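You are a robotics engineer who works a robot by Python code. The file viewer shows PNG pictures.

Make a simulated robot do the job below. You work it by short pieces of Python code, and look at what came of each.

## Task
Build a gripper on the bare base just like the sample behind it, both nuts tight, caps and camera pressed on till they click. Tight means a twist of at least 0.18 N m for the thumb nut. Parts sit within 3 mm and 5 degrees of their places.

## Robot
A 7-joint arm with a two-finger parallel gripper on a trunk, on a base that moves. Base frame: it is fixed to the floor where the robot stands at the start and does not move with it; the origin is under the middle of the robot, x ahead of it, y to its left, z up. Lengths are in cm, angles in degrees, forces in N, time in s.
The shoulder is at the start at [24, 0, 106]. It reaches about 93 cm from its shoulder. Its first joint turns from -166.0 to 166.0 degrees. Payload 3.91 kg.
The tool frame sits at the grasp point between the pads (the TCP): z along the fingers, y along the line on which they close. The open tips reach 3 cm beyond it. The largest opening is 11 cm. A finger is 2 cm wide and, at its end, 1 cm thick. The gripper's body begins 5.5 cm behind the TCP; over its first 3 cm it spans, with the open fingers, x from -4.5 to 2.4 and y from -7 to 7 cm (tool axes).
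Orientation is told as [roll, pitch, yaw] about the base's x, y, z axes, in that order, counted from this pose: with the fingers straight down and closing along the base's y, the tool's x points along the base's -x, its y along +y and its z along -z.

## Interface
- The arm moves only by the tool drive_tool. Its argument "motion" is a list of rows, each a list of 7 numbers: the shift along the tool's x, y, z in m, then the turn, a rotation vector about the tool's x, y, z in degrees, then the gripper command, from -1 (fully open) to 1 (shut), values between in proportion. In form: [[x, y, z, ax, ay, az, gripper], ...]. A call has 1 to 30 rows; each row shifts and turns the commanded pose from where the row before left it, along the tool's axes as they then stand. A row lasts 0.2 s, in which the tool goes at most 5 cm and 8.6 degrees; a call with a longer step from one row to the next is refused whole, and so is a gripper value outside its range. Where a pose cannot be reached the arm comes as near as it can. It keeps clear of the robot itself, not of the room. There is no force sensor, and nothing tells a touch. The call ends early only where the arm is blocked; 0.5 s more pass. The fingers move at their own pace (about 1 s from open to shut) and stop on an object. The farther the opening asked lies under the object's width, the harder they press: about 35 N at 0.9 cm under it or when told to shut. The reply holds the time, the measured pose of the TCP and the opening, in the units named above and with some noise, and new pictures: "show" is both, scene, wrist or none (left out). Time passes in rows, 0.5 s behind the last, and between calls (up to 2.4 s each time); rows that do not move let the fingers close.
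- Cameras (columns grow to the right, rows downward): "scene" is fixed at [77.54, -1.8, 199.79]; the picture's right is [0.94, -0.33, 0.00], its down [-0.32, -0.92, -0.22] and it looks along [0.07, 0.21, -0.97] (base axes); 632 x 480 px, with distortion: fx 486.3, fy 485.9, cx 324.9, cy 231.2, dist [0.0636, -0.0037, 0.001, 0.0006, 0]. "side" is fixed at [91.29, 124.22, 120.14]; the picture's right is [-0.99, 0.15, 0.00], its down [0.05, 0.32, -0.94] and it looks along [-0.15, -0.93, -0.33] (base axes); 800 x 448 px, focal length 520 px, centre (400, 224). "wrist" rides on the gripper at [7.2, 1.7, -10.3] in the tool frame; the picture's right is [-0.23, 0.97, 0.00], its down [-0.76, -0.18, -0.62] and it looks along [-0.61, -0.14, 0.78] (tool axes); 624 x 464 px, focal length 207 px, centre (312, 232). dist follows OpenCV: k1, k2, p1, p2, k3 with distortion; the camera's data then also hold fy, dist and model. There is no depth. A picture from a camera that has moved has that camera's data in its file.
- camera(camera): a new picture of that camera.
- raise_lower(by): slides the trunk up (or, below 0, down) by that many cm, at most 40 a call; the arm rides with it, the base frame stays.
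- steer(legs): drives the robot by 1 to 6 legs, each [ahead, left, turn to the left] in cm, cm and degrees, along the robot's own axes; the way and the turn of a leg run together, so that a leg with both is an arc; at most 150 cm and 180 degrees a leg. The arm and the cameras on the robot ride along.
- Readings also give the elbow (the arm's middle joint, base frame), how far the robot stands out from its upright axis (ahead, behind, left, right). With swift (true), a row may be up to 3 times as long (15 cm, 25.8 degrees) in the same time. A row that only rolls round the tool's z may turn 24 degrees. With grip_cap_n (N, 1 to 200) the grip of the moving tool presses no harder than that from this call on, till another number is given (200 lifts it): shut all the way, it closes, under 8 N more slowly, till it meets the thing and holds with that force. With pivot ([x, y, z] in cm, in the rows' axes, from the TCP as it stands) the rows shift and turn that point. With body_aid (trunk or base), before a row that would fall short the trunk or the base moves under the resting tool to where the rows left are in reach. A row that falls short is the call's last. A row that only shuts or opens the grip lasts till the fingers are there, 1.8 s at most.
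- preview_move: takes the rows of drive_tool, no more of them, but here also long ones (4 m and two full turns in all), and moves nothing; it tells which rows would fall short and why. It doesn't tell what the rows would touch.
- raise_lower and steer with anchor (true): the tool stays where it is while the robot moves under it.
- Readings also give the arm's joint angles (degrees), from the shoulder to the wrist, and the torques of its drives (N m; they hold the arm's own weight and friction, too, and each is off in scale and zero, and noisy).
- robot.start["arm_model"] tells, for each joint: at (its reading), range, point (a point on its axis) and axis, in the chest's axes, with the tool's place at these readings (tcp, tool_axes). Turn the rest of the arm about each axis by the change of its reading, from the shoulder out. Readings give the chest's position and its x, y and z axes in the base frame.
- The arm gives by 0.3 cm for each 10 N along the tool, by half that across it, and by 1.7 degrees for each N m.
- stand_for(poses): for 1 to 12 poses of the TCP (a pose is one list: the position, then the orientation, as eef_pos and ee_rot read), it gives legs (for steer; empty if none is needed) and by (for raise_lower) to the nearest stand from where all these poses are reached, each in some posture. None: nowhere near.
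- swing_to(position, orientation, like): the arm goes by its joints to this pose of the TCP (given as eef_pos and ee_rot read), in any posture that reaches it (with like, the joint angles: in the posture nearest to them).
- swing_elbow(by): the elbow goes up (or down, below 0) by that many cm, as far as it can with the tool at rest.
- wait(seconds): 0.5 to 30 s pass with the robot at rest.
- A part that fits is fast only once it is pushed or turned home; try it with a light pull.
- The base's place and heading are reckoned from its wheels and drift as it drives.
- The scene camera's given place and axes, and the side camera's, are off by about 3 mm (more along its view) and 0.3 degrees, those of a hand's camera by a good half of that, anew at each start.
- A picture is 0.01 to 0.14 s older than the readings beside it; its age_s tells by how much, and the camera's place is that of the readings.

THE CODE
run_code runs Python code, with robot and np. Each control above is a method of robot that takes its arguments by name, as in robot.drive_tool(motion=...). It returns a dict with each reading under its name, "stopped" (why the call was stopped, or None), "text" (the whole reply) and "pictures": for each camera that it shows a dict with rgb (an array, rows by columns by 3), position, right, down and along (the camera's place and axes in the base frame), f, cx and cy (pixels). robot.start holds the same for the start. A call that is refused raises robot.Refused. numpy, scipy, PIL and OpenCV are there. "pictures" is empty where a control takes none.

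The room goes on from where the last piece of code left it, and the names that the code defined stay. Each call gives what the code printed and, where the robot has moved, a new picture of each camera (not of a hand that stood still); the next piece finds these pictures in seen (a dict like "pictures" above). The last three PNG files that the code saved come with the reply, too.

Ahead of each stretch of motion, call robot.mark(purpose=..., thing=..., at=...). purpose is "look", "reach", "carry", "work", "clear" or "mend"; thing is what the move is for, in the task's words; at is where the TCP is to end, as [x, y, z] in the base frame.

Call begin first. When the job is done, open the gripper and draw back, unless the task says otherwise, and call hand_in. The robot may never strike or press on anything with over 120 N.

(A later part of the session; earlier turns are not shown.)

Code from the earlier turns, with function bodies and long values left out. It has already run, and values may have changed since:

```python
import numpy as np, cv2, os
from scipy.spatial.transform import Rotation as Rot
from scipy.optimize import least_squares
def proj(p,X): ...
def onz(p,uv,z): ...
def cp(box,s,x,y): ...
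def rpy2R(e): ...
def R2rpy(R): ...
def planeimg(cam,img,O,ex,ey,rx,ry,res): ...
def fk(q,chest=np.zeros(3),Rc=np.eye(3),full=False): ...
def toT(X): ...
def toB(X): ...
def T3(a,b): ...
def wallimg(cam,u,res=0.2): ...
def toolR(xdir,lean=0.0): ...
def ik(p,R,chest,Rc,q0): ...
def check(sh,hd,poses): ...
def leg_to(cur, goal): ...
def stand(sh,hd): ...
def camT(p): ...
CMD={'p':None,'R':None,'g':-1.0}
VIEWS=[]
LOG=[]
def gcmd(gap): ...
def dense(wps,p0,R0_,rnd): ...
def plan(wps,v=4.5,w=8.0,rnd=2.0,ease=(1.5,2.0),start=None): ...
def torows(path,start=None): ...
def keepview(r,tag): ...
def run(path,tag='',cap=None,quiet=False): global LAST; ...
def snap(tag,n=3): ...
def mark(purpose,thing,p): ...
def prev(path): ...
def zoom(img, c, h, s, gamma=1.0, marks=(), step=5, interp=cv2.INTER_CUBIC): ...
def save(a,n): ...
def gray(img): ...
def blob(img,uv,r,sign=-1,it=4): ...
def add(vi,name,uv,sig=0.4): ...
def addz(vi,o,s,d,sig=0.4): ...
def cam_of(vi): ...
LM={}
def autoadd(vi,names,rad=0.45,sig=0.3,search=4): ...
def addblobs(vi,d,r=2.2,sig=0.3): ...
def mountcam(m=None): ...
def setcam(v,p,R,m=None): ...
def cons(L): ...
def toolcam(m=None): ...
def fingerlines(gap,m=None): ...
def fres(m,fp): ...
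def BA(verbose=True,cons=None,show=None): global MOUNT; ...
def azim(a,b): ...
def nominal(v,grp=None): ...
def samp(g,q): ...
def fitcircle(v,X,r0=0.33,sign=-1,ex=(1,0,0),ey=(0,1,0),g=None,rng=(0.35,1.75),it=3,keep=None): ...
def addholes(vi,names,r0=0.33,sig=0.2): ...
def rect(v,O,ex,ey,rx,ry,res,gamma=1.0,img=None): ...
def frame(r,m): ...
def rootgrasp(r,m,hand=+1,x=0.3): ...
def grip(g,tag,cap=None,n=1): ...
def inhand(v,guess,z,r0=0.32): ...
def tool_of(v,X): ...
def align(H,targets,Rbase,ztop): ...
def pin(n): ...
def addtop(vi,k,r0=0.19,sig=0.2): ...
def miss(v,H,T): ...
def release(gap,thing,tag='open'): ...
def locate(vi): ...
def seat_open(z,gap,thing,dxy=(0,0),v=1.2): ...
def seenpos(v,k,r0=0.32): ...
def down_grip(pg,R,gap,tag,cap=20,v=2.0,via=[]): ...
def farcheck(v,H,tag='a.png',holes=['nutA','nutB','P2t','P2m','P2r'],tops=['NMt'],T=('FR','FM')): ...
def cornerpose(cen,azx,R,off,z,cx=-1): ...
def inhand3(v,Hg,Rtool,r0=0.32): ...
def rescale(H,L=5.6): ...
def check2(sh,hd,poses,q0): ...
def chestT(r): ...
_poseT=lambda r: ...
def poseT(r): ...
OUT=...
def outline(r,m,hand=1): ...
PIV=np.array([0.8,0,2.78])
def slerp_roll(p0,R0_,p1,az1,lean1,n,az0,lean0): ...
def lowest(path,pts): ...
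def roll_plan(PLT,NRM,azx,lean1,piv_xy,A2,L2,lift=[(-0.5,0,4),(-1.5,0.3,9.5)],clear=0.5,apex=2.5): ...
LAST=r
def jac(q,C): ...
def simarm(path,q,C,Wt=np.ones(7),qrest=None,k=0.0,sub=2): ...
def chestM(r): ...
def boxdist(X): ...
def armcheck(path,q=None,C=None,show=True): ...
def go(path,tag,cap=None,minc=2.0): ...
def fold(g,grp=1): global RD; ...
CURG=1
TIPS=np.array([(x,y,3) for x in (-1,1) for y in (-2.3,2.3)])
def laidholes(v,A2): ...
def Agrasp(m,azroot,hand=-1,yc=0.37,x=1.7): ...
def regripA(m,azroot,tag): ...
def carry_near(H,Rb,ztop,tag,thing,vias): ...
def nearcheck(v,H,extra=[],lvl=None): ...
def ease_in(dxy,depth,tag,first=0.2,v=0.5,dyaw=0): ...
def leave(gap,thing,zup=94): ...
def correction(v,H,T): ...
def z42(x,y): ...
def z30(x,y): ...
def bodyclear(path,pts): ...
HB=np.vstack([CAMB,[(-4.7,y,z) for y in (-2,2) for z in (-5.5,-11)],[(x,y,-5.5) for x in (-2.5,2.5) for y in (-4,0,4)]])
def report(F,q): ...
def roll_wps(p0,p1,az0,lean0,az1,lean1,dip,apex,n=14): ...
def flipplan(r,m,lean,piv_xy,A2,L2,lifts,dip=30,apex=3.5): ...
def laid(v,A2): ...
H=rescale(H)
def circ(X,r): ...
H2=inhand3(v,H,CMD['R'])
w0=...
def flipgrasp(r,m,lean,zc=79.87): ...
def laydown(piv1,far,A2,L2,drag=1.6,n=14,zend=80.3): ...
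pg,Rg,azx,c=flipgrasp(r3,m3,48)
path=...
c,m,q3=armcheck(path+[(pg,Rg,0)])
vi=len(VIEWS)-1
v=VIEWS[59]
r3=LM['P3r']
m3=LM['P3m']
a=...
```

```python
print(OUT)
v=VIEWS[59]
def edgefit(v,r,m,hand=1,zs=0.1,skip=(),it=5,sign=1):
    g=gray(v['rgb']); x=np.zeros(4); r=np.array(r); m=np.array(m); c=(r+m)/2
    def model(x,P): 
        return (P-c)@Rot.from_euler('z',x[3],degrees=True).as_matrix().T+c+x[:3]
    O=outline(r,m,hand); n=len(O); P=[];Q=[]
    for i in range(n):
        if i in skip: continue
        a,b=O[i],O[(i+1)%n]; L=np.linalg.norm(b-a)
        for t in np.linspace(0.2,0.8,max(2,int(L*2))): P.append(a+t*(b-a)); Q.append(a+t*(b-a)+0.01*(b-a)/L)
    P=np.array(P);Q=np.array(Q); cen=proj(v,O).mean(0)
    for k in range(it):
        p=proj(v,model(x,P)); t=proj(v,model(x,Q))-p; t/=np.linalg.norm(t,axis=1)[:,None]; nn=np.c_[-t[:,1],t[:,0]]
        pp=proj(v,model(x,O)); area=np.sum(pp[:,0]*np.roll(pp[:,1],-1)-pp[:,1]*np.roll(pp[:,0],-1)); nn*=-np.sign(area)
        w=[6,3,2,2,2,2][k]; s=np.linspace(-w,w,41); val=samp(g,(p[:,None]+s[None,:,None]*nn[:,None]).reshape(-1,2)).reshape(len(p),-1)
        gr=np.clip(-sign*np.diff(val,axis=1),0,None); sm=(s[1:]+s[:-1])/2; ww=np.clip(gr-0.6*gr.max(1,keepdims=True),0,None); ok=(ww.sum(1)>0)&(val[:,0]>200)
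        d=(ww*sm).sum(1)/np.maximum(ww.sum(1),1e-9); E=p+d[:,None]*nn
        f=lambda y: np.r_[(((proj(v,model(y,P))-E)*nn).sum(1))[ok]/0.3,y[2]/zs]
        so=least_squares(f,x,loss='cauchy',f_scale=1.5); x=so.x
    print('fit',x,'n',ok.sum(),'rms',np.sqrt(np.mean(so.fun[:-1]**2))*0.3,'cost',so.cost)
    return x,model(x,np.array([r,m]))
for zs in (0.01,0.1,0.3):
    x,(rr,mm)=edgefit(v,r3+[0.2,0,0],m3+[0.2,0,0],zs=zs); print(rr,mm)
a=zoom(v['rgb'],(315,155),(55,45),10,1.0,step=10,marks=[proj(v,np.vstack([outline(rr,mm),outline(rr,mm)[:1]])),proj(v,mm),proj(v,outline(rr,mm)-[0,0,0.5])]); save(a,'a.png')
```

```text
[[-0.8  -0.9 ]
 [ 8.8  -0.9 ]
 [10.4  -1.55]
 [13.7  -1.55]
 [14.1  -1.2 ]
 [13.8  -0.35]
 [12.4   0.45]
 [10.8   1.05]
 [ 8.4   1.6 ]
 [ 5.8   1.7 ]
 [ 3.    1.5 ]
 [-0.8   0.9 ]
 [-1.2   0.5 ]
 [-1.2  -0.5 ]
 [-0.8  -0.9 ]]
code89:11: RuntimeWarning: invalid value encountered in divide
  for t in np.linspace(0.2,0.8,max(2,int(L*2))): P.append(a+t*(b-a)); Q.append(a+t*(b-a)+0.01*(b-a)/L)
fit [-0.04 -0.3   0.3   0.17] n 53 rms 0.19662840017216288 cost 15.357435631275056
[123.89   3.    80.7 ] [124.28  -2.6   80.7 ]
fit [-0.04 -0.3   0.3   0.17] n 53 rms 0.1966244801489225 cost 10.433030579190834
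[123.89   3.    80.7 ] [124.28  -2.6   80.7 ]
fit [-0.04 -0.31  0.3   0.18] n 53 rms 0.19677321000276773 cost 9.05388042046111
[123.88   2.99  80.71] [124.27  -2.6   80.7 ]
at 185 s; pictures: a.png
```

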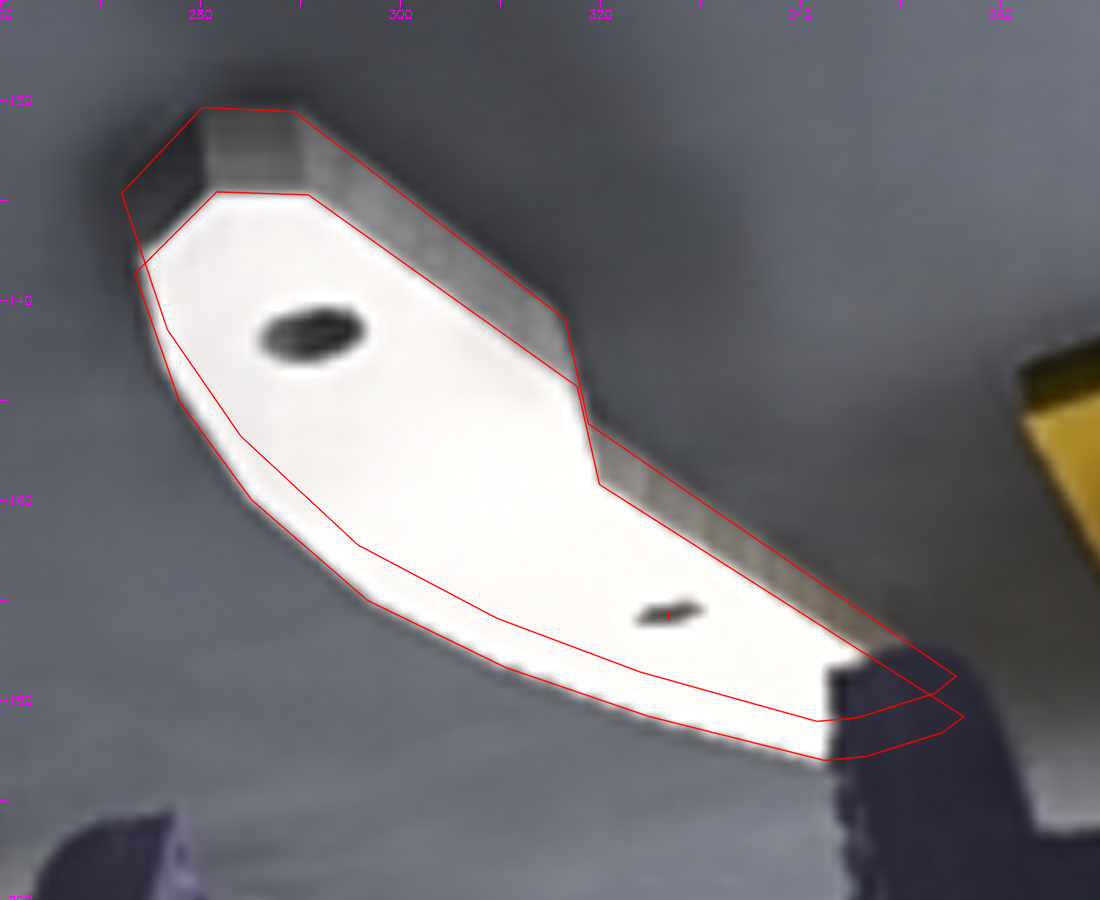

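```python
A2=-20
d3=np.array([0.17,-0.26,0]); r,m=r3+d3,m3+d3
F=flipplan(r,m,48,(120,-24),-20,58,[(0,-0.5,3.5),(-1.5,-8,8.5),(-4,-14,10.5)],dip=40,apex=4)
DZ=np.array([0,0,0.23])
F['pg']=F['pg']+DZ; n=len(F['roll']); F['roll']=[(p+DZ*(1-i/n*0.5),R,g) for i,(p,R,g) in enumerate(F['roll'])]
print(F['pg'],F['azx'])
report(F,LAST['joint angles'])
for t,p,R,r_ in LOG[-22:]: print(t,p,poseT(r_)[0]-p,r_['finger_gap'])
```

```text
[123.89  -9.15  82.85] -106.6826688047901
roll rows 21 plate clear 0.8 hand clear 2.0 steep 75.18385758503075
arm: clear upper/fore/wrist [5.97 5.93 6.  ] elbow z 103.4..120.0 end 103.4 
     limit margins [125.  24.  24.  41.  20.  24. 107.] end q [-39.  72.  93. 106. 144.  43. -43.]
lay rows 12 hand clear 3.6
arm: clear upper/fore/wrist [6.2  6.03 6.56] elbow z 103.7..111.4 end 110.9 
     limit margins [124.  39.  46.  38.  21.  36. 129.] end q [-23.  85. 101.  86.  95.  79. -24.]
G2grip [104.44 -31.81  83.  ] [0.14 0.04 0.06] 1.52
G2over [81.04 -0.65 93.08] [-0.03 -0.2  -0.17] 1.52
G2in [81.1  -0.63 91.13] [0.01 0.01 0.03] 1.51
seat [81.08 -0.64 87.83] [-0.01 -0.04 -0.16] 1.51
open [81.08 -0.64 87.83] [-0.01 -0.04 -0.15] 2.79
P5hover [ 98.85 -19.9   95.65] [0.16 0.12 0.07] 4.51
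P5hover [114.28 -36.    86.01] [ 0.    0.09 -0.  ] 4.51
P5grip [114.81 -36.2   82.81] [0.04 0.14 0.15] 2.47
P5roll [116.82 -28.17  92.26] [0.05 0.21 0.19] 2.47
P5lay [109.56 -22.08  83.18] [-0.02  0.07  0.16] 1.17
P5A [114.21 -28.16  82.95] [ 0.03 -0.08  0.13] 2.47
P5over [80.65 -0.55 93.07] [-0.05  0.   -0.13] 2.47
P5in [80.72 -0.53 91.27] [ 0.07  0.03 -0.08] 2.48
seat [80.7  -0.53 88.58] [ 0.08 -0.05 -0.01] 2.48
open [80.7  -0.53 88.58] [-0.22 -0.15 -0.16] 3.57
G3hover [ 86.68 -39.59  86.61] [-0.02 -0.06 -0.01] 11.0
G3grip [ 86.48 -39.45  83.19] [ 0.25 -0.17  0.  ] 9.59
G3over [81.04  2.96 93.27] [-0.15  0.08 -0.08] 9.58
G3in [81.23  3.   91.37] [-0.24 -0.06 -0.09] 9.58
seat [81.23  3.   89.33] [-0.15 -0.13  0.  ] 9.58
open [81.23  3.   89.33] [-0.22  0.03 -0.17] 10.97
P3hover [123.57  -9.39  85.82] [-0.05  0.23 -0.2 ] 4.51
at 185 s; pictures: none, as the robot has not moved
```

```python
mark('reach','finger plate',F['pg'])
v=down_grip(F['pg'],F['Rg'],4.0,'P3grip',cap=20)
ims=[zoom(w['rgb'],(305,185),(60,55),5,1.0,step=10) for w in [x for x in VIEWS if x['tag'] in('P5grip','P3grip','P4grip')]]
save(np.hstack(ims),'a.png')
```

```text
P3grip rows 6 t 187.3 pos [123.85  -8.93  82.68] err [-0.03  0.22 -0.17] [-0.38 -0.24  0.01] gap 2.44 
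   q [1.9, 87.2, 123.3, 48.2, 116.7, 79.1, 64.0] tq [-0.16, 23.49, -3.67, -3.55, 0.87, 0.43, -0.08] elbow [ 88.12 -12.09 111.28] chestz 114.89
view 60 P3grip
at 187 s; pictures: scene, wrist, side, a.png
```

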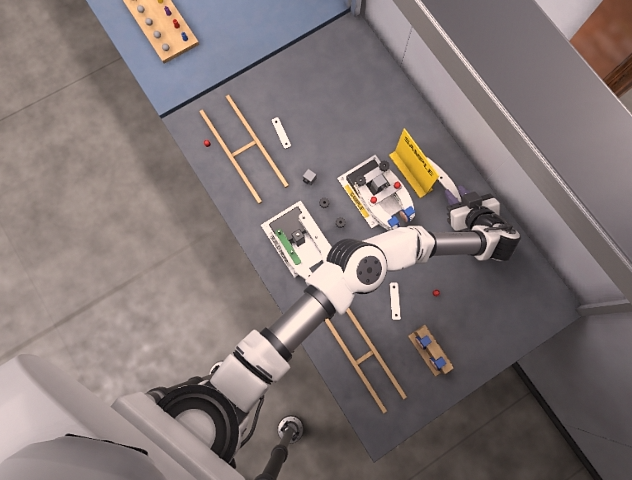

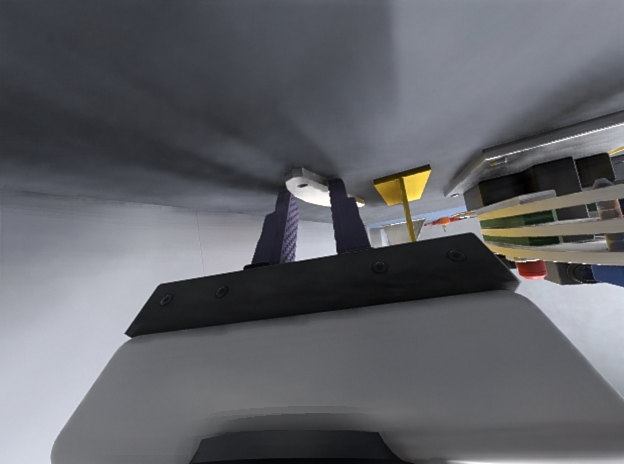

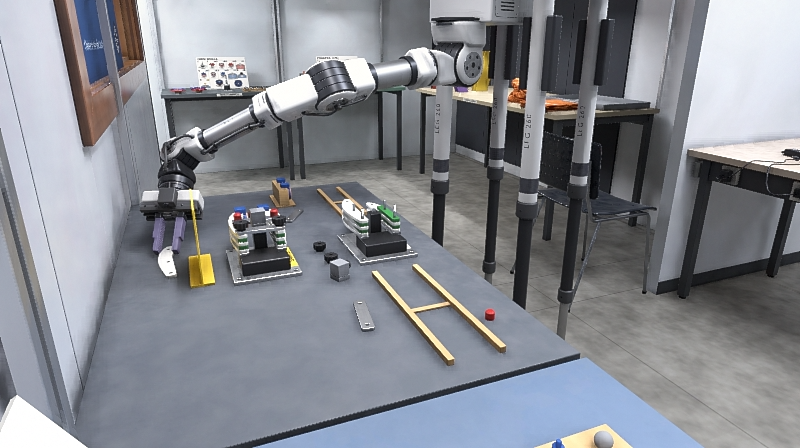

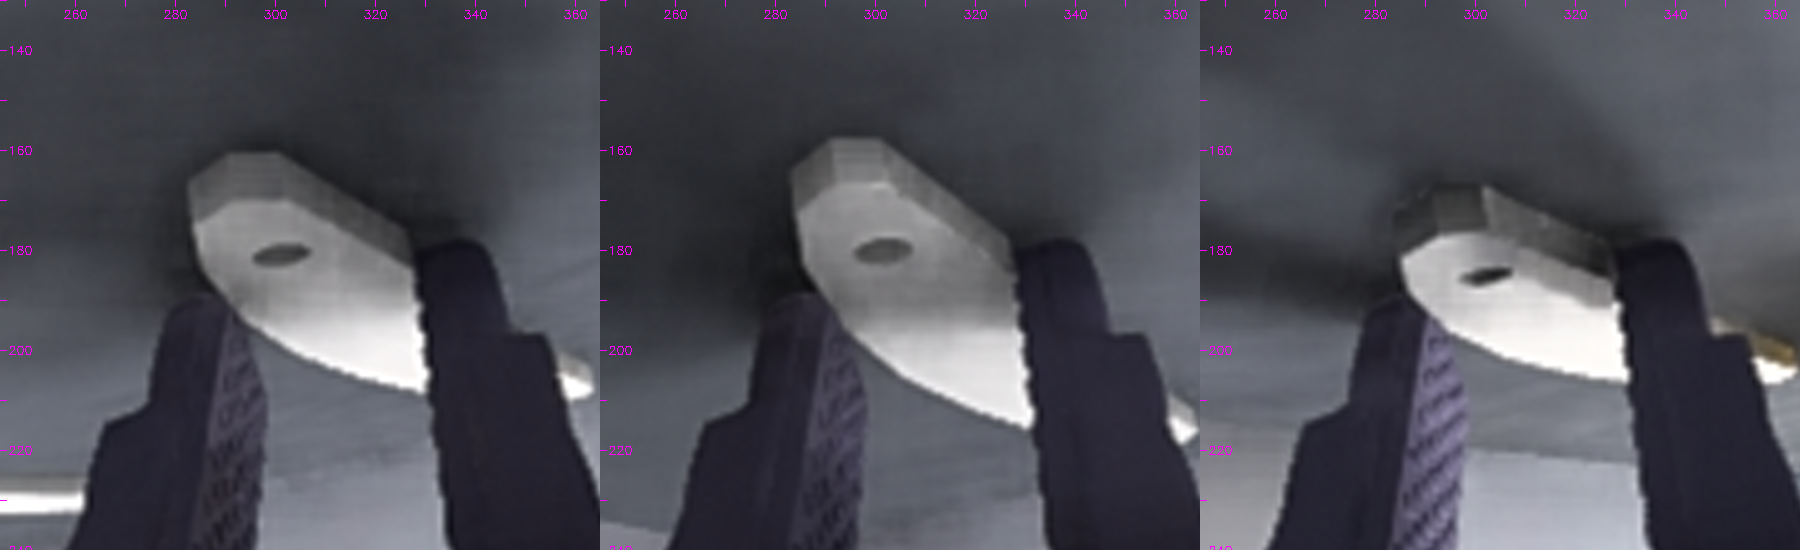

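```python
mark('carry','finger plate',F['lay'][-1][0])
go(F['roll'],'P3roll',cap=20); v=nominal(snap('P3roll'),CURG)
ims=[zoom(w['rgb'],(315,185),(60,55),5,1.0,step=10) for w in [x for x in VIEWS if x['tag'] in('P5roll','P3roll','P4roll')]]
save(np.hstack(ims),'a.png')
```

```text
arm: clear upper/fore/wrist [6.   5.96 6.  ] elbow z 103.5..120.0 end 103.5 
     limit margins [125.  24.  24.  41.  20.  24. 107.] end q [-39.  72.  93. 106. 144.  43. -43.]
P3roll rows 21 t 191.8 pos [117.36 -22.84  92.55] err [-0.03  0.21 -0.04] [-0.43  0.05  0.22] gap 2.44 
   q [-39.1, 70.8, 92.5, 105.7, 143.4, 43.0, -41.9] tq [-0.4, 15.41, -9.39, 2.13, 0.64, -0.83, -0.11] elbow [ 73.74   6.91 102.86] chestz 114.84
view 61 P3roll
at 192 s; pictures: scene, wrist, side, a.png
```

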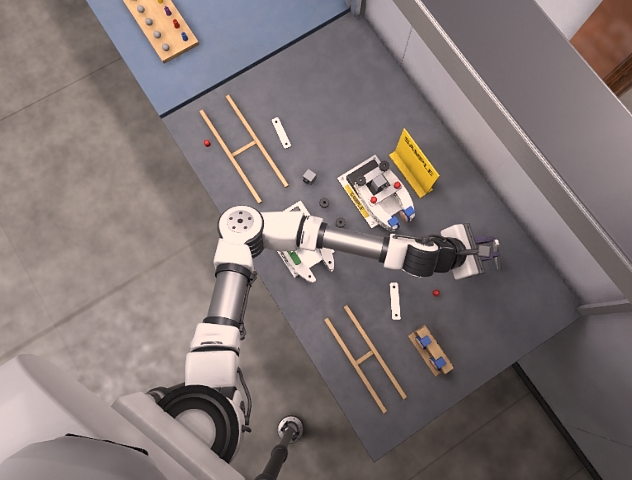

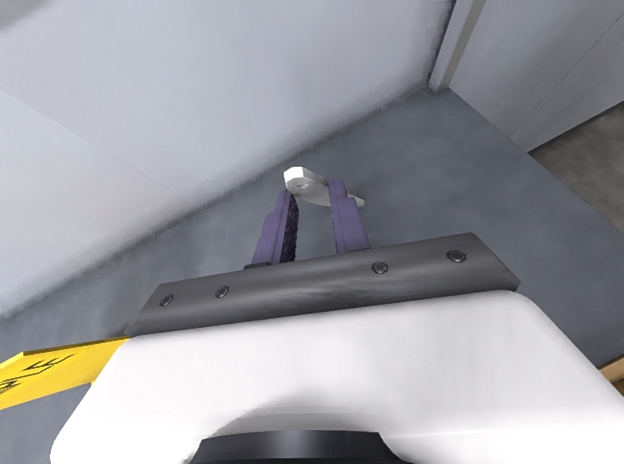

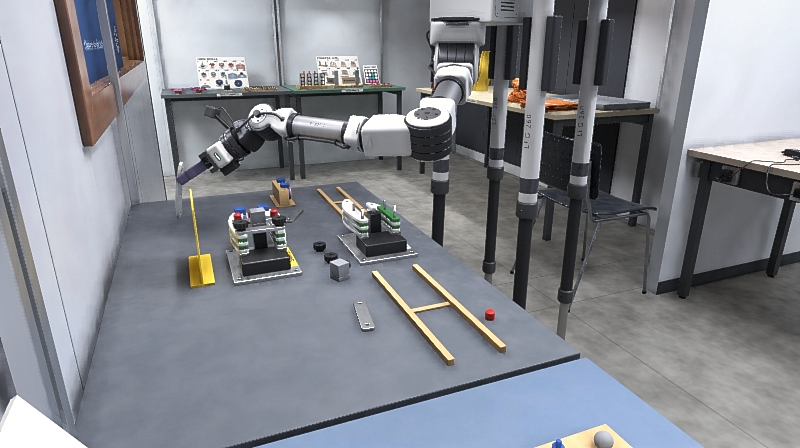

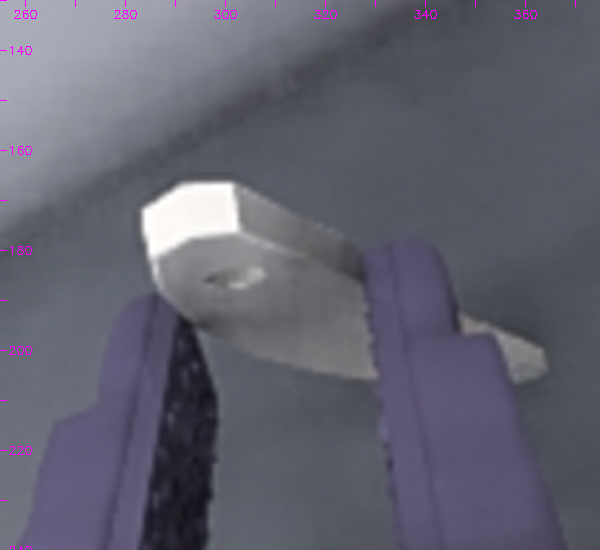

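```python
def laydown2(piv1,far,A2,L2,drag=1.6,n=20,zend=80.3):
    a=np.radians(A2); d=np.array([np.cos(a),np.sin(a),0]); h0=-far[2]; s0=far@d; L=np.hypot(h0,s0); th0=np.arctan2(h0,s0); wp=[]
    wp.append((np.array([piv1[0],piv1[1],79.9+h0+0.05])-toolR(A2,L2)@PIV-0.3*d,toolR(A2,L2),None))
    for k in range(1,n+1):
        t=k/n; th=th0*(1-t); back=L*np.cos(th)-s0+0.3+(drag-0.3)*(1-(1-t)**4)
        z=79.9+L*np.sin(th)+(zend-79.9)*t
        R=toolR(A2,L2*(1-t**1.4)); pv=np.array([piv1[0],piv1[1],0])-d*back; pv[2]=z
        wp.append((pv-R@PIV,R,None))
    return wp
piv1=CMD['p']+CMD['R']@PIV
lay=plan(laydown2(piv1,F['far'],A2,58,zend=80.4),v=1.5,w=6.5,rnd=0.4,ease=(3,3))
print(len(lay),bodyclear(lay,HB)); 
for p,R,g in lay: print(p+R@PIV, np.degrees(np.arccos(-R[2,2])).round(1))
armcheck(lay)
```

```text
15 3.344428467692893
[119.92 -23.97  91.58] 58.0
[119.54 -23.83  91.01] 57.8
[118.46 -23.44  90.69] 56.5
[117.14 -22.96  90.25] 53.9
[115.83 -22.48  89.64] 50.1
[114.54 -22.01  88.81] 45.3
[113.35 -21.58  87.76] 39.4
[112.43 -21.24  86.64] 33.3
[111.72 -20.99  85.49] 27.3
[111.21 -20.8   84.34] 21.2
[110.84 -20.67  83.19] 15.2
[110.61 -20.58  82.06] 9.1
[110.51 -20.55  81.13] 4.0
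[110.49 -20.54  80.58] 1.0
[110.49 -20.54  80.4 ] 0.0
arm: clear upper/fore/wrist [5.22 5.03 6.25] elbow z 102.5..110.5 end 110.4 
     limit margins [121.  40.  47.  36.  20.  35. 130.] end q [-23.  84. 100.  86.  96.  80. -24.]
at 192 s; pictures: none, as the robot has not moved
```

```python
go([(CMD['p'],CMD['R'],1.0)]+lay,'P3lay',cap=6); v=nominal(snap('P3lay'),CURG)
save(zoom(v['rgb'],(315,150),(130,110),4,1.0,step=10),'a.png')
```

```text
arm: clear upper/fore/wrist [5.22 5.03 6.25] elbow z 102.5..110.5 end 110.4 
     limit margins [121.  40.  47.  36.  20.  35. 130.] end q [-23.  84. 100.  86.  96.  80. -24.]
P3lay rows 16 t 195.5 pos [109.71 -20.16  83.24] err [-0.03  0.1   0.06] [-0.44 -0.05  0.2 ] gap 2.49 
   q [-23.6, 83.4, 99.5, 86.0, 95.8, 79.9, -23.9] tq [0.2, 18.48, -7.84, -0.37, 0.02, 0.06, -0.04] elbow [ 81.36   1.69 110.51] chestz 114.94
view 62 P3lay
at 196 s; pictures: scene, wrist, side, a.png
```

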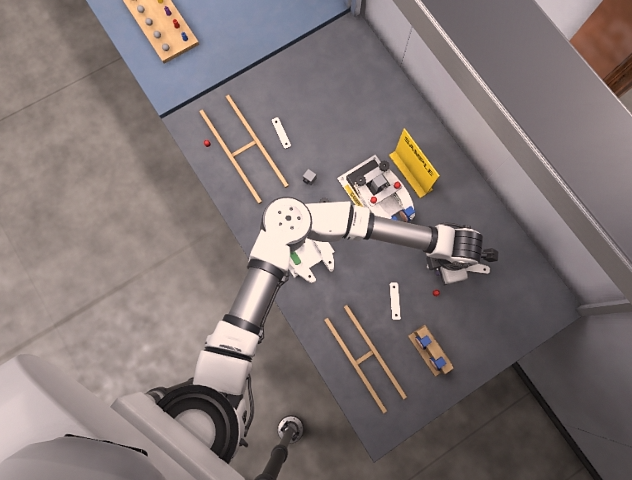

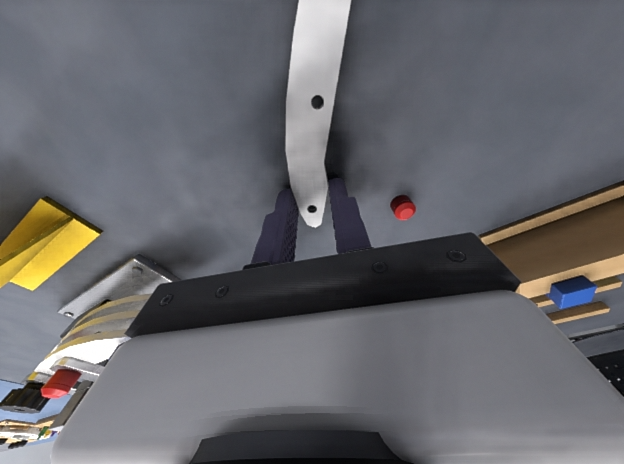

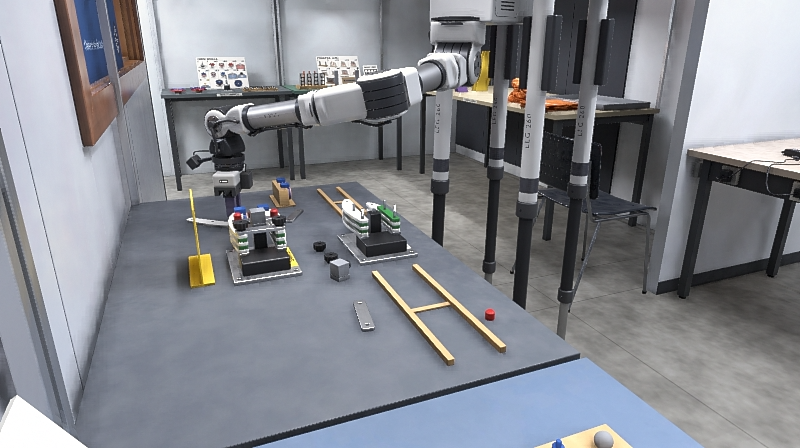

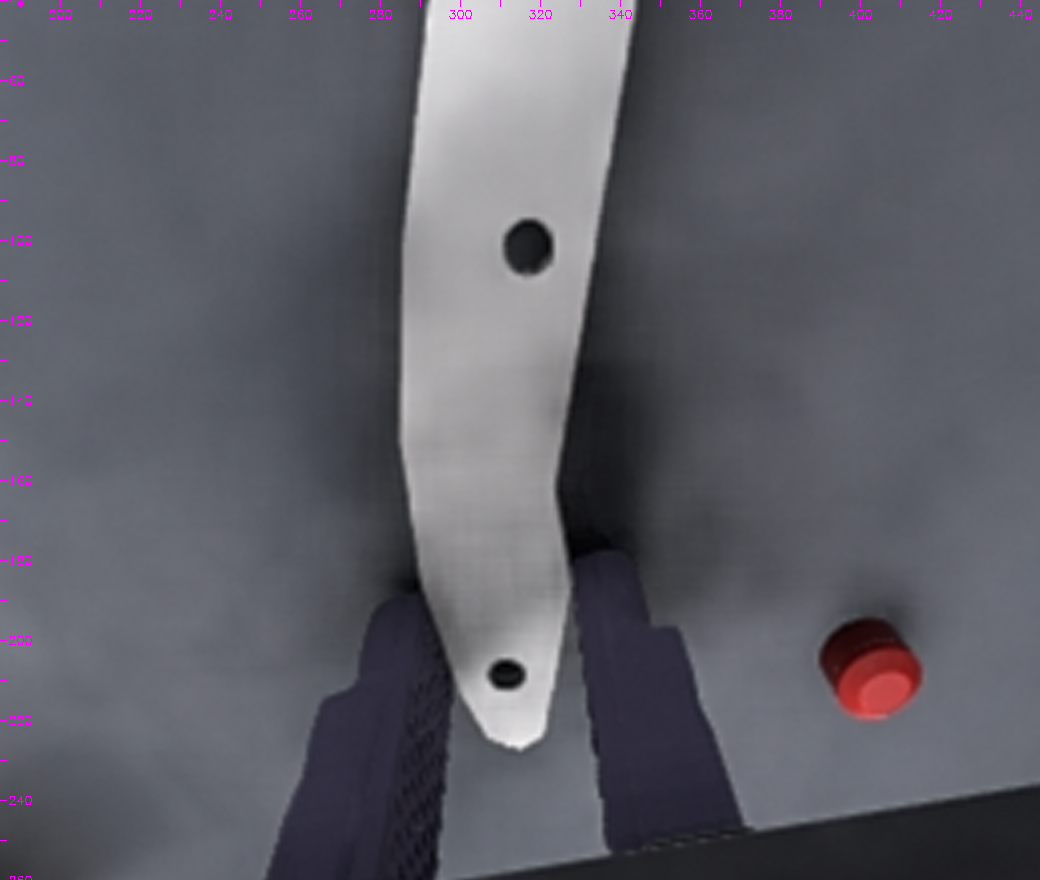

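```python
m,az=laid(v,A2)
print(fitcircle(v,onz(v,(317,101.5),80.42)[0],0.32,it=5),fitcircle(v,onz(v,(311.5,208.5),80.42)[0],0.32,it=5))
pg=Agrasp(m,az); print(pg)
# red cap, seen from here
print(onz(v,(404.5,212.5),81.3),onz(v,(401.5,206),80.4))
print([ (t,p,poseT(r_)[0]-p) for t,p,R,r_ in LOG if t.endswith('over')][-4:])
```

```text
[114.51 -23.7   80.42] [ 0.07 -0.1   0.  ] r 0.333 e 0.009
[108.97 -19.71  80.42] [ 0.08 -0.06  0.  ] r 0.339 e 0.009
spacing 6.827210370369144 az root -40.838876546563725
(array([114.51, -23.7 ,  80.42]), np.float64(0.33275491989528017), 0.009282724908076929) (array([108.97, -19.71,  80.42]), np.float64(0.3392237369130126), 0.00851498963674574)
[113.46 -22.31  80.42]
[[105.55 -25.35  81.3 ]] [[105.49 -25.42  80.4 ]]
[('P5over', array([80.65, -0.55, 93.07]), array([-0.05,  0.  , -0.13])), ('G3hover', array([ 86.68, -39.59,  86.61]), array([-0.02, -0.06, -0.01])), ('G3over', array([81.04,  2.96, 93.27]), array([-0.15,  0.08, -0.08])), ('P3hover', array([123.57,  -9.39,  85.82]), array([-0.05,  0.23, -0.2 ]))]
at 196 s; pictures: none, as the robot has not moved
```

```python
LM['capB']=np.array([105.5,-25.4,81.3])
v=regripA(m,az,'P3A')
H0=inhand(v,[(7.3,0.4),(1.7,0.4)],2.57); H=rescale(H0); print(H)
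save(zoom(v['rgb'],(315,130),(130,110),4,1.0,step=10,marks=[proj(toolcam(),h) for h in H]),'a.png')
```

```text
arm: clear upper/fore/wrist [12.16  8.63  6.56] elbow z 110.2..110.7 end 110.2 
     limit margins [140.  40.  47.  61.  68.  34. 148.] end q [-16.  83.  99.  76.  94.  80.   0.]
P3A rows 8 t 199.2 pos [113.42 -22.17  83.01] err [-0.04  0.14  0.06] [-0.12 -0.29  0.34] gap 2.48 
   q [-16.5, 83.3, 99.1, 75.8, 94.4, 79.3, 0.0] tq [0.18, 20.0, -7.76, -0.3, 0.06, -0.01, -0.08] elbow [ 84.29  -2.35 110.09] chestz 114.94
view 63 P3A
  hole [7.28 0.38 2.57] r 0.331 e 0.005
  hole [1.66 0.39 2.57] r 0.324 e 0.010
  spacing 5.626 angle 179.91
[[7.28 0.38 2.51]
 [1.68 0.39 2.51]]
at 199 s; pictures: scene, wrist, side, a.png
```

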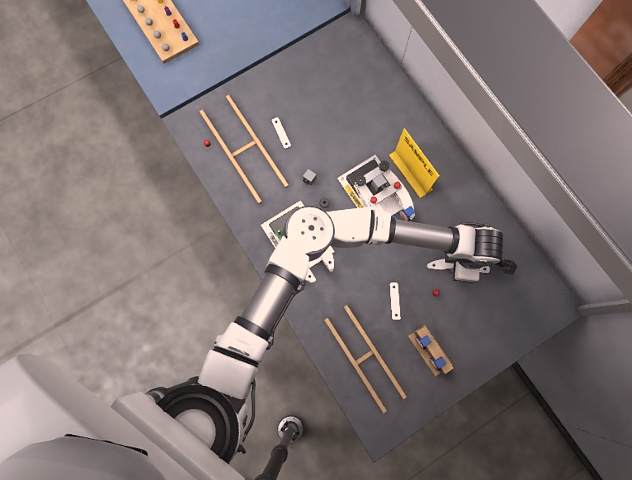

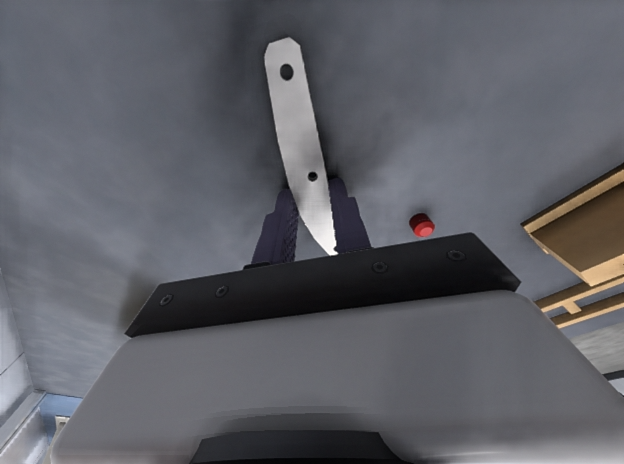

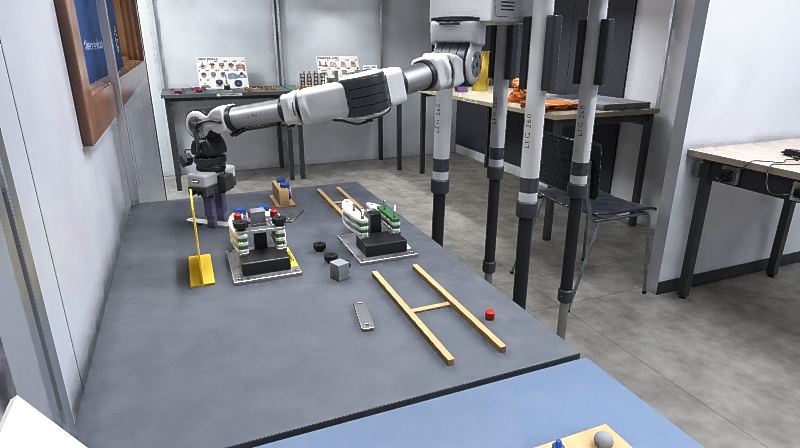

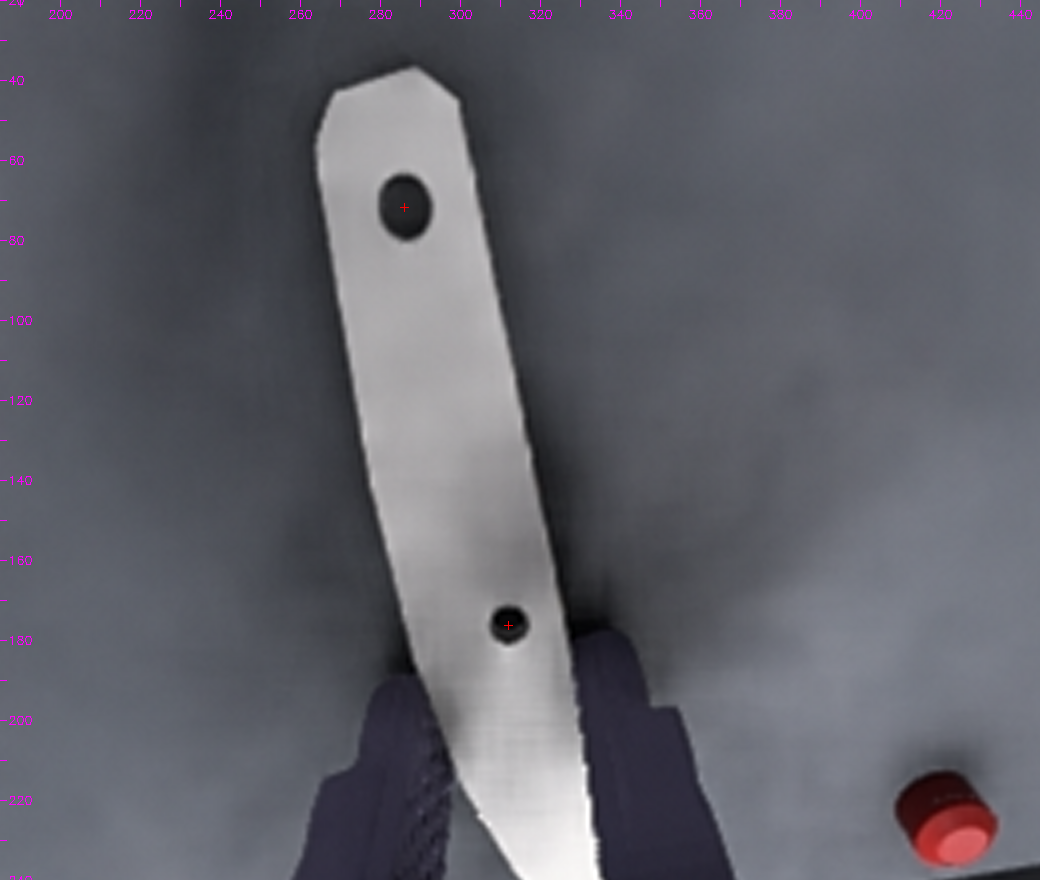

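```python
c=CMD['p'].copy()
vias=[(c+[-0.3,0,4],CMD['R'],None),(np.array([101,-20,94.5]),toolR(15),None),(np.array([86,-11,95.3]),toolR(82),None)]
p,R=align(H,[pin('NR'),pin('NM')],toolR(90),90.45)
path=plan(vias+[(p+[0.5,-4,1.3],R,None),(p+[0,-1.2,0.5],R,None),(p,R,None)],rnd=3,w=8.5)
PB=np.array([[x,y,3.0] for x in (-7,-3,0,4,8.5) for y in(-1.5,1.5)])
print(len(path),[round(boxdist(pp+PB@RR.T).min(),1) for pp,RR,g in path]); armcheck(path)
v=carry_near(H,toolR(90),90.45,'P3over','finger plate',vias)
print(rescale(inhand(v,H[:,:2],2.52)))
e=nearcheck(v,H,['FTip'])
```

```text
20 [np.float64(1.5), np.float64(4.8), np.float64(6.0), np.float64(7.1), np.float64(8.2), np.float64(8.7), np.float64(8.7), np.float64(7.8), np.float64(6.0), np.float64(3.9), np.float64(2.1), np.float64(2.3), np.float64(2.9), np.float64(2.1), np.float64(1.7), np.float64(1.7), np.float64(1.3), np.float64(0.7), np.float64(0.0), np.float64(0.0)]
arm: clear upper/fore/wrist [12.97 10.26  8.93] elbow z 111.0..118.0 end 117.0 
     limit margins [80. 29. 49.  8. 70. 28. 40.] end q [ -84.   94.   94.  136.   90.   84. -122.]
[80.64 -0.57 92.96]
arm: clear upper/fore/wrist [12.97 10.26  8.93] elbow z 111.0..118.0 end 117.0 
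     limit margins [80. 29. 49.  8. 70. 28. 40.] end q [ -84.   94.   94.  136.   90.   84. -122.]
P3over rows 20 t 204.5 pos [80.59 -0.78 92.86] err [-0.05 -0.21 -0.1 ] [-0.2  -0.1   0.27] gap 2.46 
   q [-83.8, 93.5, 94.4, 136.1, 90.6, 84.3, -121.9] tq [0.38, 13.03, -7.24, -0.92, 0.2, 0.01, -0.06] elbow [ 48.2   15.45 116.94] chestz 114.91
view 64 P3over
  hole [7.29 0.41 2.52] r 0.327 e 0.016
  hole [1.69 0.4  2.52] r 0.319 e 0.009
  spacing 5.601 angle -179.87
[[7.29 0.41 2.52]
 [1.69 0.4  2.52]]
64 nutB [0.29 0.02 0.  ] r 0.337 e 0.014 True
64 FTip [ 0.14 -0.07  0.  ] r 0.334 e 0.011 True
64 FRt [0.03 0.09 0.  ] r 0.158 e 0.080 False
64 NRt [0.08 0.06 0.  ] r 0.157 e 0.036 True
64 peg [0.17 0.05 0.  ] r 0.305 e 0.023 True
locate 64 [-0.08 -0.05 -0.16 -0.11  0.26  0.03] res {'nutB': [-0.1, -0.0], 'FTip': [0.2, 0.0], 'NRt': [0.1, -0.1], 'peg': [-0.6, 0.5]}
64 nutB [ 0.01 -0.    0.  ] r 0.333 e 0.014 True
64 FTip [-0.02  0.01  0.  ] r 0.330 e 0.010 True
64 FRt [ 0.11 -0.01  0.  ] r 0.203 e 0.005 True
64 NRt [-0.01 -0.    0.  ] r 0.155 e 0.036 True
64 peg [0.04 0.02 0.  ] r 0.301 e 0.023 True
locate 64 [-0.11 -0.04 -0.3  -0.51 -0.08  0.2 ] res {'nutB': [0.1, -0.1], 'FTip': [0.2, 0.4], 'FRt': [-0.5, 0.1], 'NRt': [0.2, -0.4], 'peg': [-0.0, 0.7]}
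holes [[81.    6.64 90.08]
 [80.94  1.04 90.13]] 
pin-hole [0.13 0.05 0.11 0.07] yaw err -0.20
at 205 s; pictures: scene, wrist, side, a.png
```

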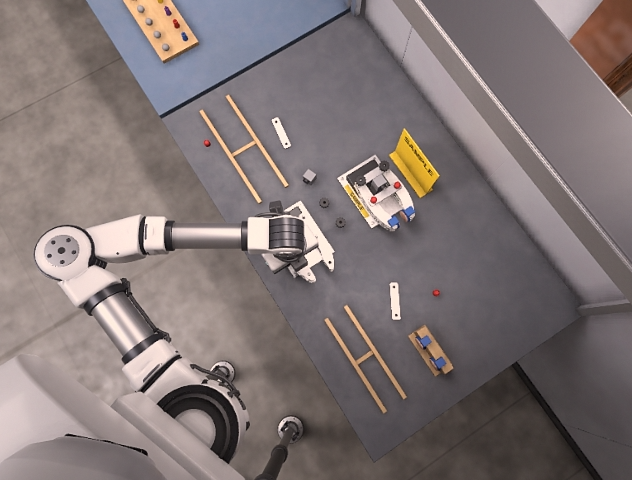

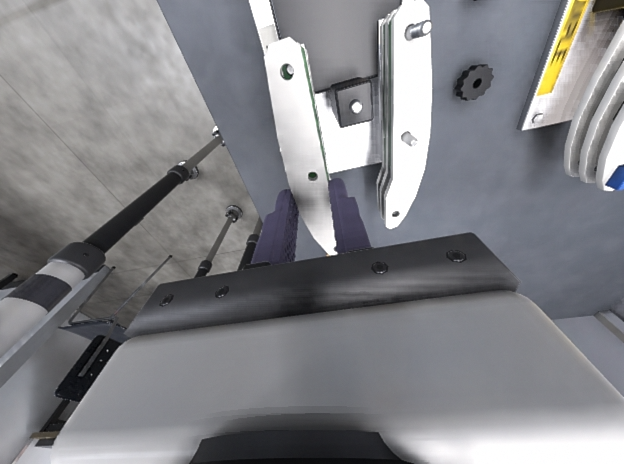

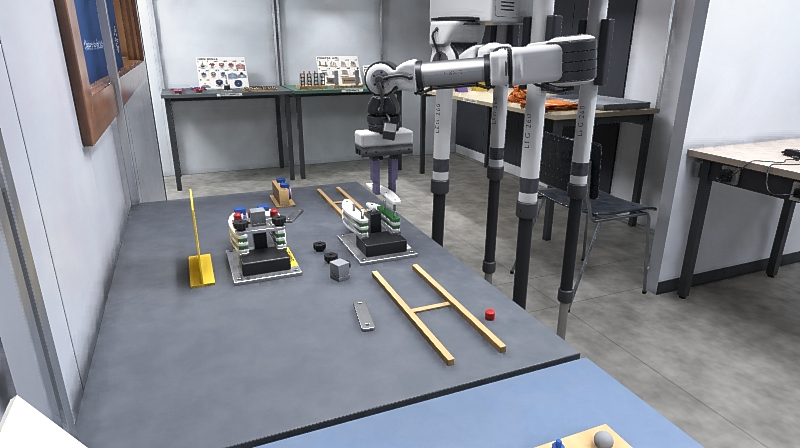

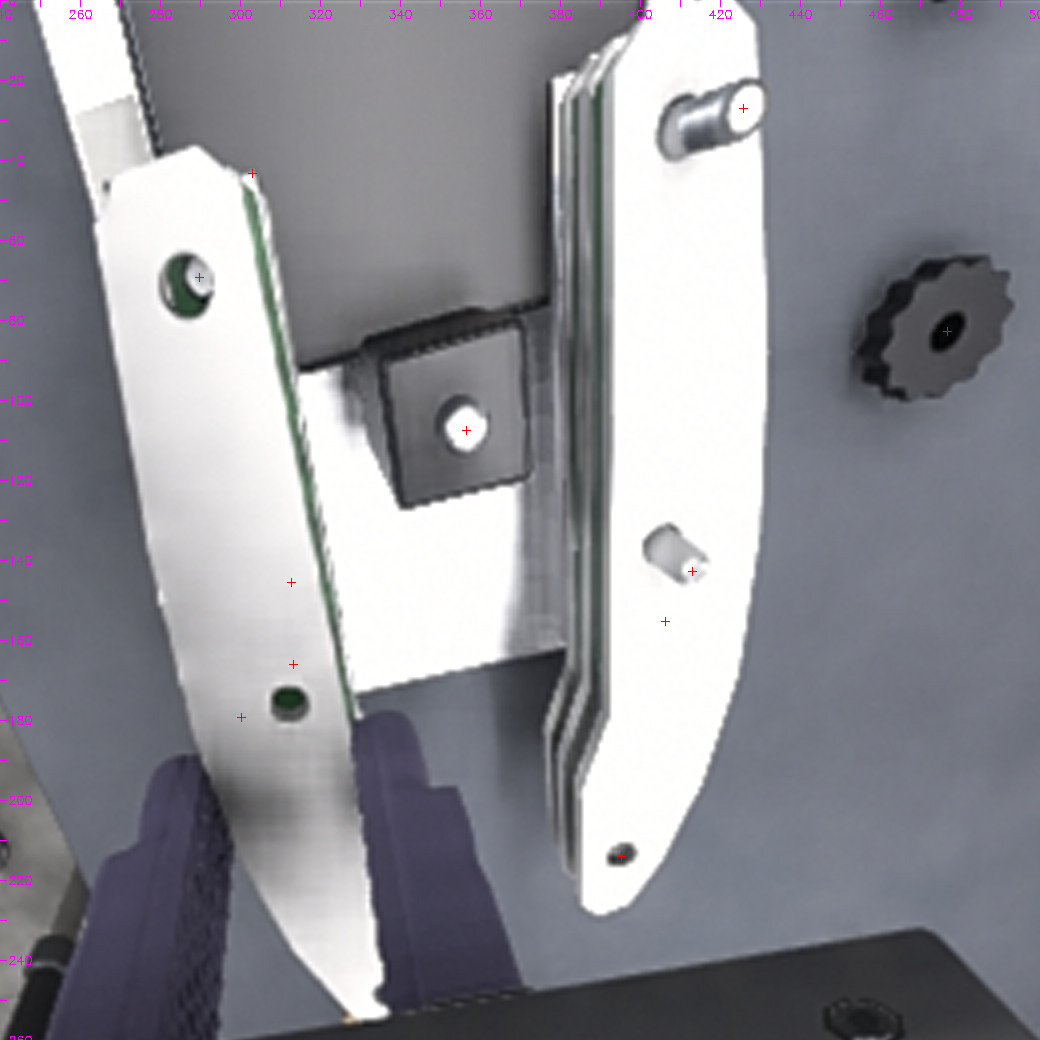

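```python
H=np.array([[7.29,0.41,2.52],[1.69,0.40,2.52]])
d,dy=correction(v,H,[pin('NR'),pin('NM')])
v=ease_in(d*0.95,1.8,'P3in',first=0.12,dyaw=dy*0.5)
print(inhand(v,H[:,:2],2.52))
save(zoom(v['rgb'],(330,130),(110,110),4,1.0,step=10,marks=[proj(toolcam(),h) for h in H]),'a.png')
```

```text
correct [0.1  0.05] yaw -0.01 z [90.07 90.12]
P3in rows 6 t 206.0 pos [80.61 -0.66 91.11] err [-0.12 -0.14 -0.05] [-0.1  -0.2   0.28] gap 2.45 
   q [-83.4, 92.4, 97.2, 135.7, 93.5, 83.1, -122.1] tq [0.68, 11.64, -5.79, -0.04, -0.56, -0.02, -0.12] elbow [ 48.5   15.43 116.17] chestz 114.91
view 65 P3in
  hole [7.29 0.41 2.52] r 0.349 e 0.006
  hole [1.69 0.4  2.52] r 0.332 e 0.010
  spacing 5.604 angle -179.88
[[7.29 0.41 2.52]
 [1.69 0.4  2.52]]
at 206 s; pictures: scene, wrist, side, a.png
```

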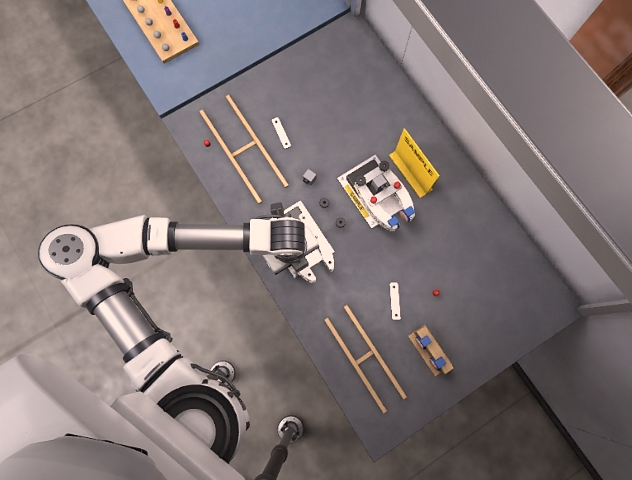

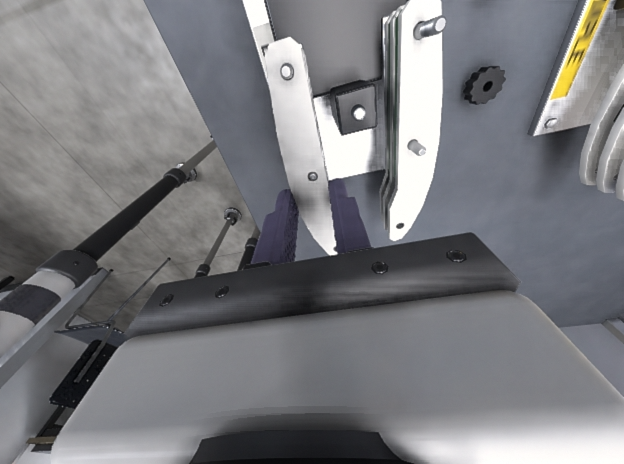

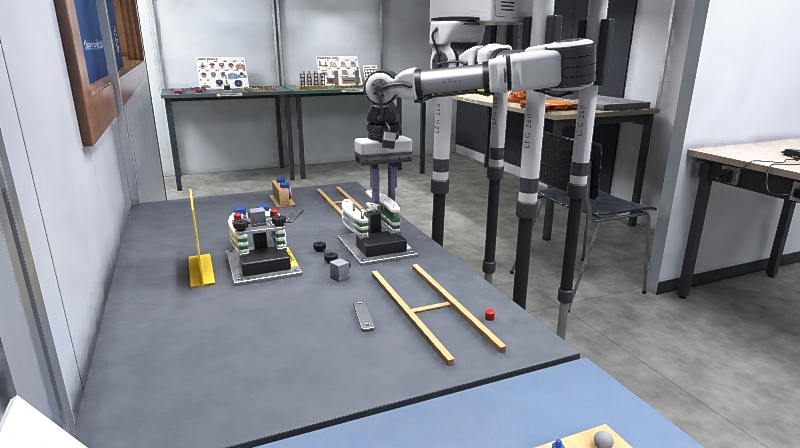

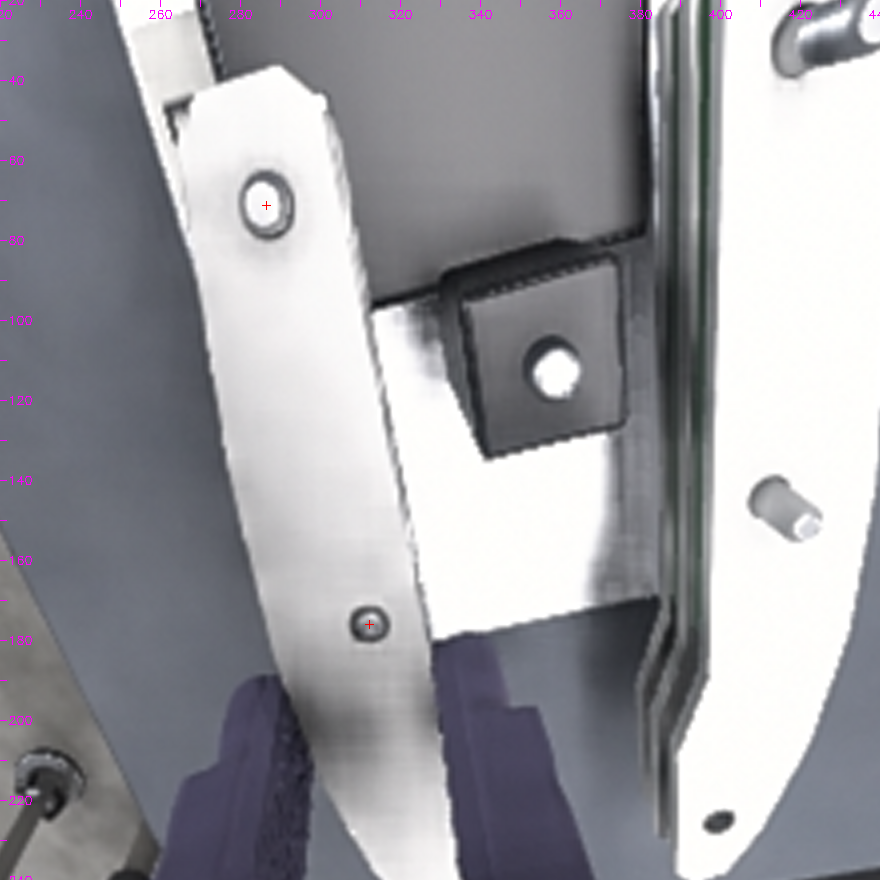

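```python
v=seat_open(89.75,3.6,'finger plate')
print(inhand(v,H[:,:2],2.52))
def bargrasp(a,b,x=1.0):
    # a: the hole toward the camera side; b: the hole behind the pads
    e=(np.array(a)-b); e[2]=0; e/=np.linalg.norm(e); p=np.array(b)+x*e; p[2]=82.95
    return p,toolR(np.degrees(np.arctan2(e[1],e[0])))
pg,Rg=bargrasp(LM['B2a'],LM['B2b']); print(pg)
w0=leave(3.6,'finger plate',94.0)
mark('reach','cross bar',pg)
path=plan([w0,(np.array([87,-13,94.5]),toolR(75),gcmd(4.0)),(pg+[-0.5,0.5,7],Rg,None),(pg+[0,0,2.2],Rg,None)],rnd=3)
print(len(path),[round(boxdist(pp+TIPS@RR.T).min(),1) for pp,RR,g in path])
go(path,'B2hover'); v=nominal(snap('B2hover'),CURG)
for k in('B2a','B2b'): print(k,fitcircle(v,LM[k],0.32,it=5),LM[k])
save(zoom(v['rgb'],(315,130),(130,110),4,1.0,step=10,marks=[proj(v,LM[k]) for k in('B2a','B2b')]),'a.png')
```

```text
seat rows 3 t 206.9 pos [80.72 -0.61 89.79] err [-0.02 -0.09  0.04] [ 0.1  -0.    0.38] gap 2.45 
   q [-83.1, 91.6, 99.4, 135.5, 95.7, 82.2, -122.4] tq [0.28, 12.45, -6.1, 0.5, -0.51, -0.05, -0.1] elbow [ 48.49  15.33 115.39] chestz 114.92
view 66 seat
  hole [7.31 0.32 2.52] r 0.403 e 0.035
  hole [1.63 0.38 2.52] r 0.383 e 0.065
  spacing 5.682 angle 179.39
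[[7.31 0.32 2.52]
 [1.63 0.38 2.52]]
[ 94.66 -23.52  82.95]
open rows 1 t 207.6 pos [80.63 -0.66 89.71] err [-0.1  -0.14 -0.04] [-0.4   0.11  0.28] gap 3.54 
   q [-83.1, 91.5, 99.5, 135.3, 95.3, 82.2, -122.2] tq [-0.79, 12.44, -7.51, -0.34, 0.03, -0.01, -0.07] elbow [ 48.62  15.44 115.3 ] chestz 114.9
10 [np.float64(0.0), np.float64(0.5), np.float64(0.7), np.float64(1.0), np.float64(4.0), np.float64(7.1), np.float64(8.4), np.float64(5.1), np.float64(3.3), np.float64(2.2)]
arm: clear upper/fore/wrist [14.25 11.06  7.63] elbow z 112.2..117.6 end 112.2 
     limit margins [81. 30. 44. 10. 65. 29. 42.] end q [ -35.   87.  103.  120.   99.   80. -125.]
B2hover rows 10 t 210.3 pos [ 94.79 -23.57  85.24] err [ 0.14 -0.05  0.09] [-0.22  0.02  0.12] gap 3.98 
   q [-35.2, 86.8, 102.5, 119.3, 98.9, 80.5, -124.7] tq [-0.02, 15.15, -8.1, -0.18, -0.02, -0.03, 0.03] elbow [ 76.96   6.89 112.35] chestz 114.85
view 67 B2hover
B2a (array([ 97.63, -18.53,  80.37]), np.float64(0.3549387179764954), 0.011121863736650127) [ 97.63 -18.54  80.37]
B2b (array([ 94.08, -24.34,  80.37]), np.float64(0.3279763551119836), 0.00889768240692101) [ 94.14 -24.38  80.37]
at 210 s; pictures: scene, wrist, side, a.png
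```

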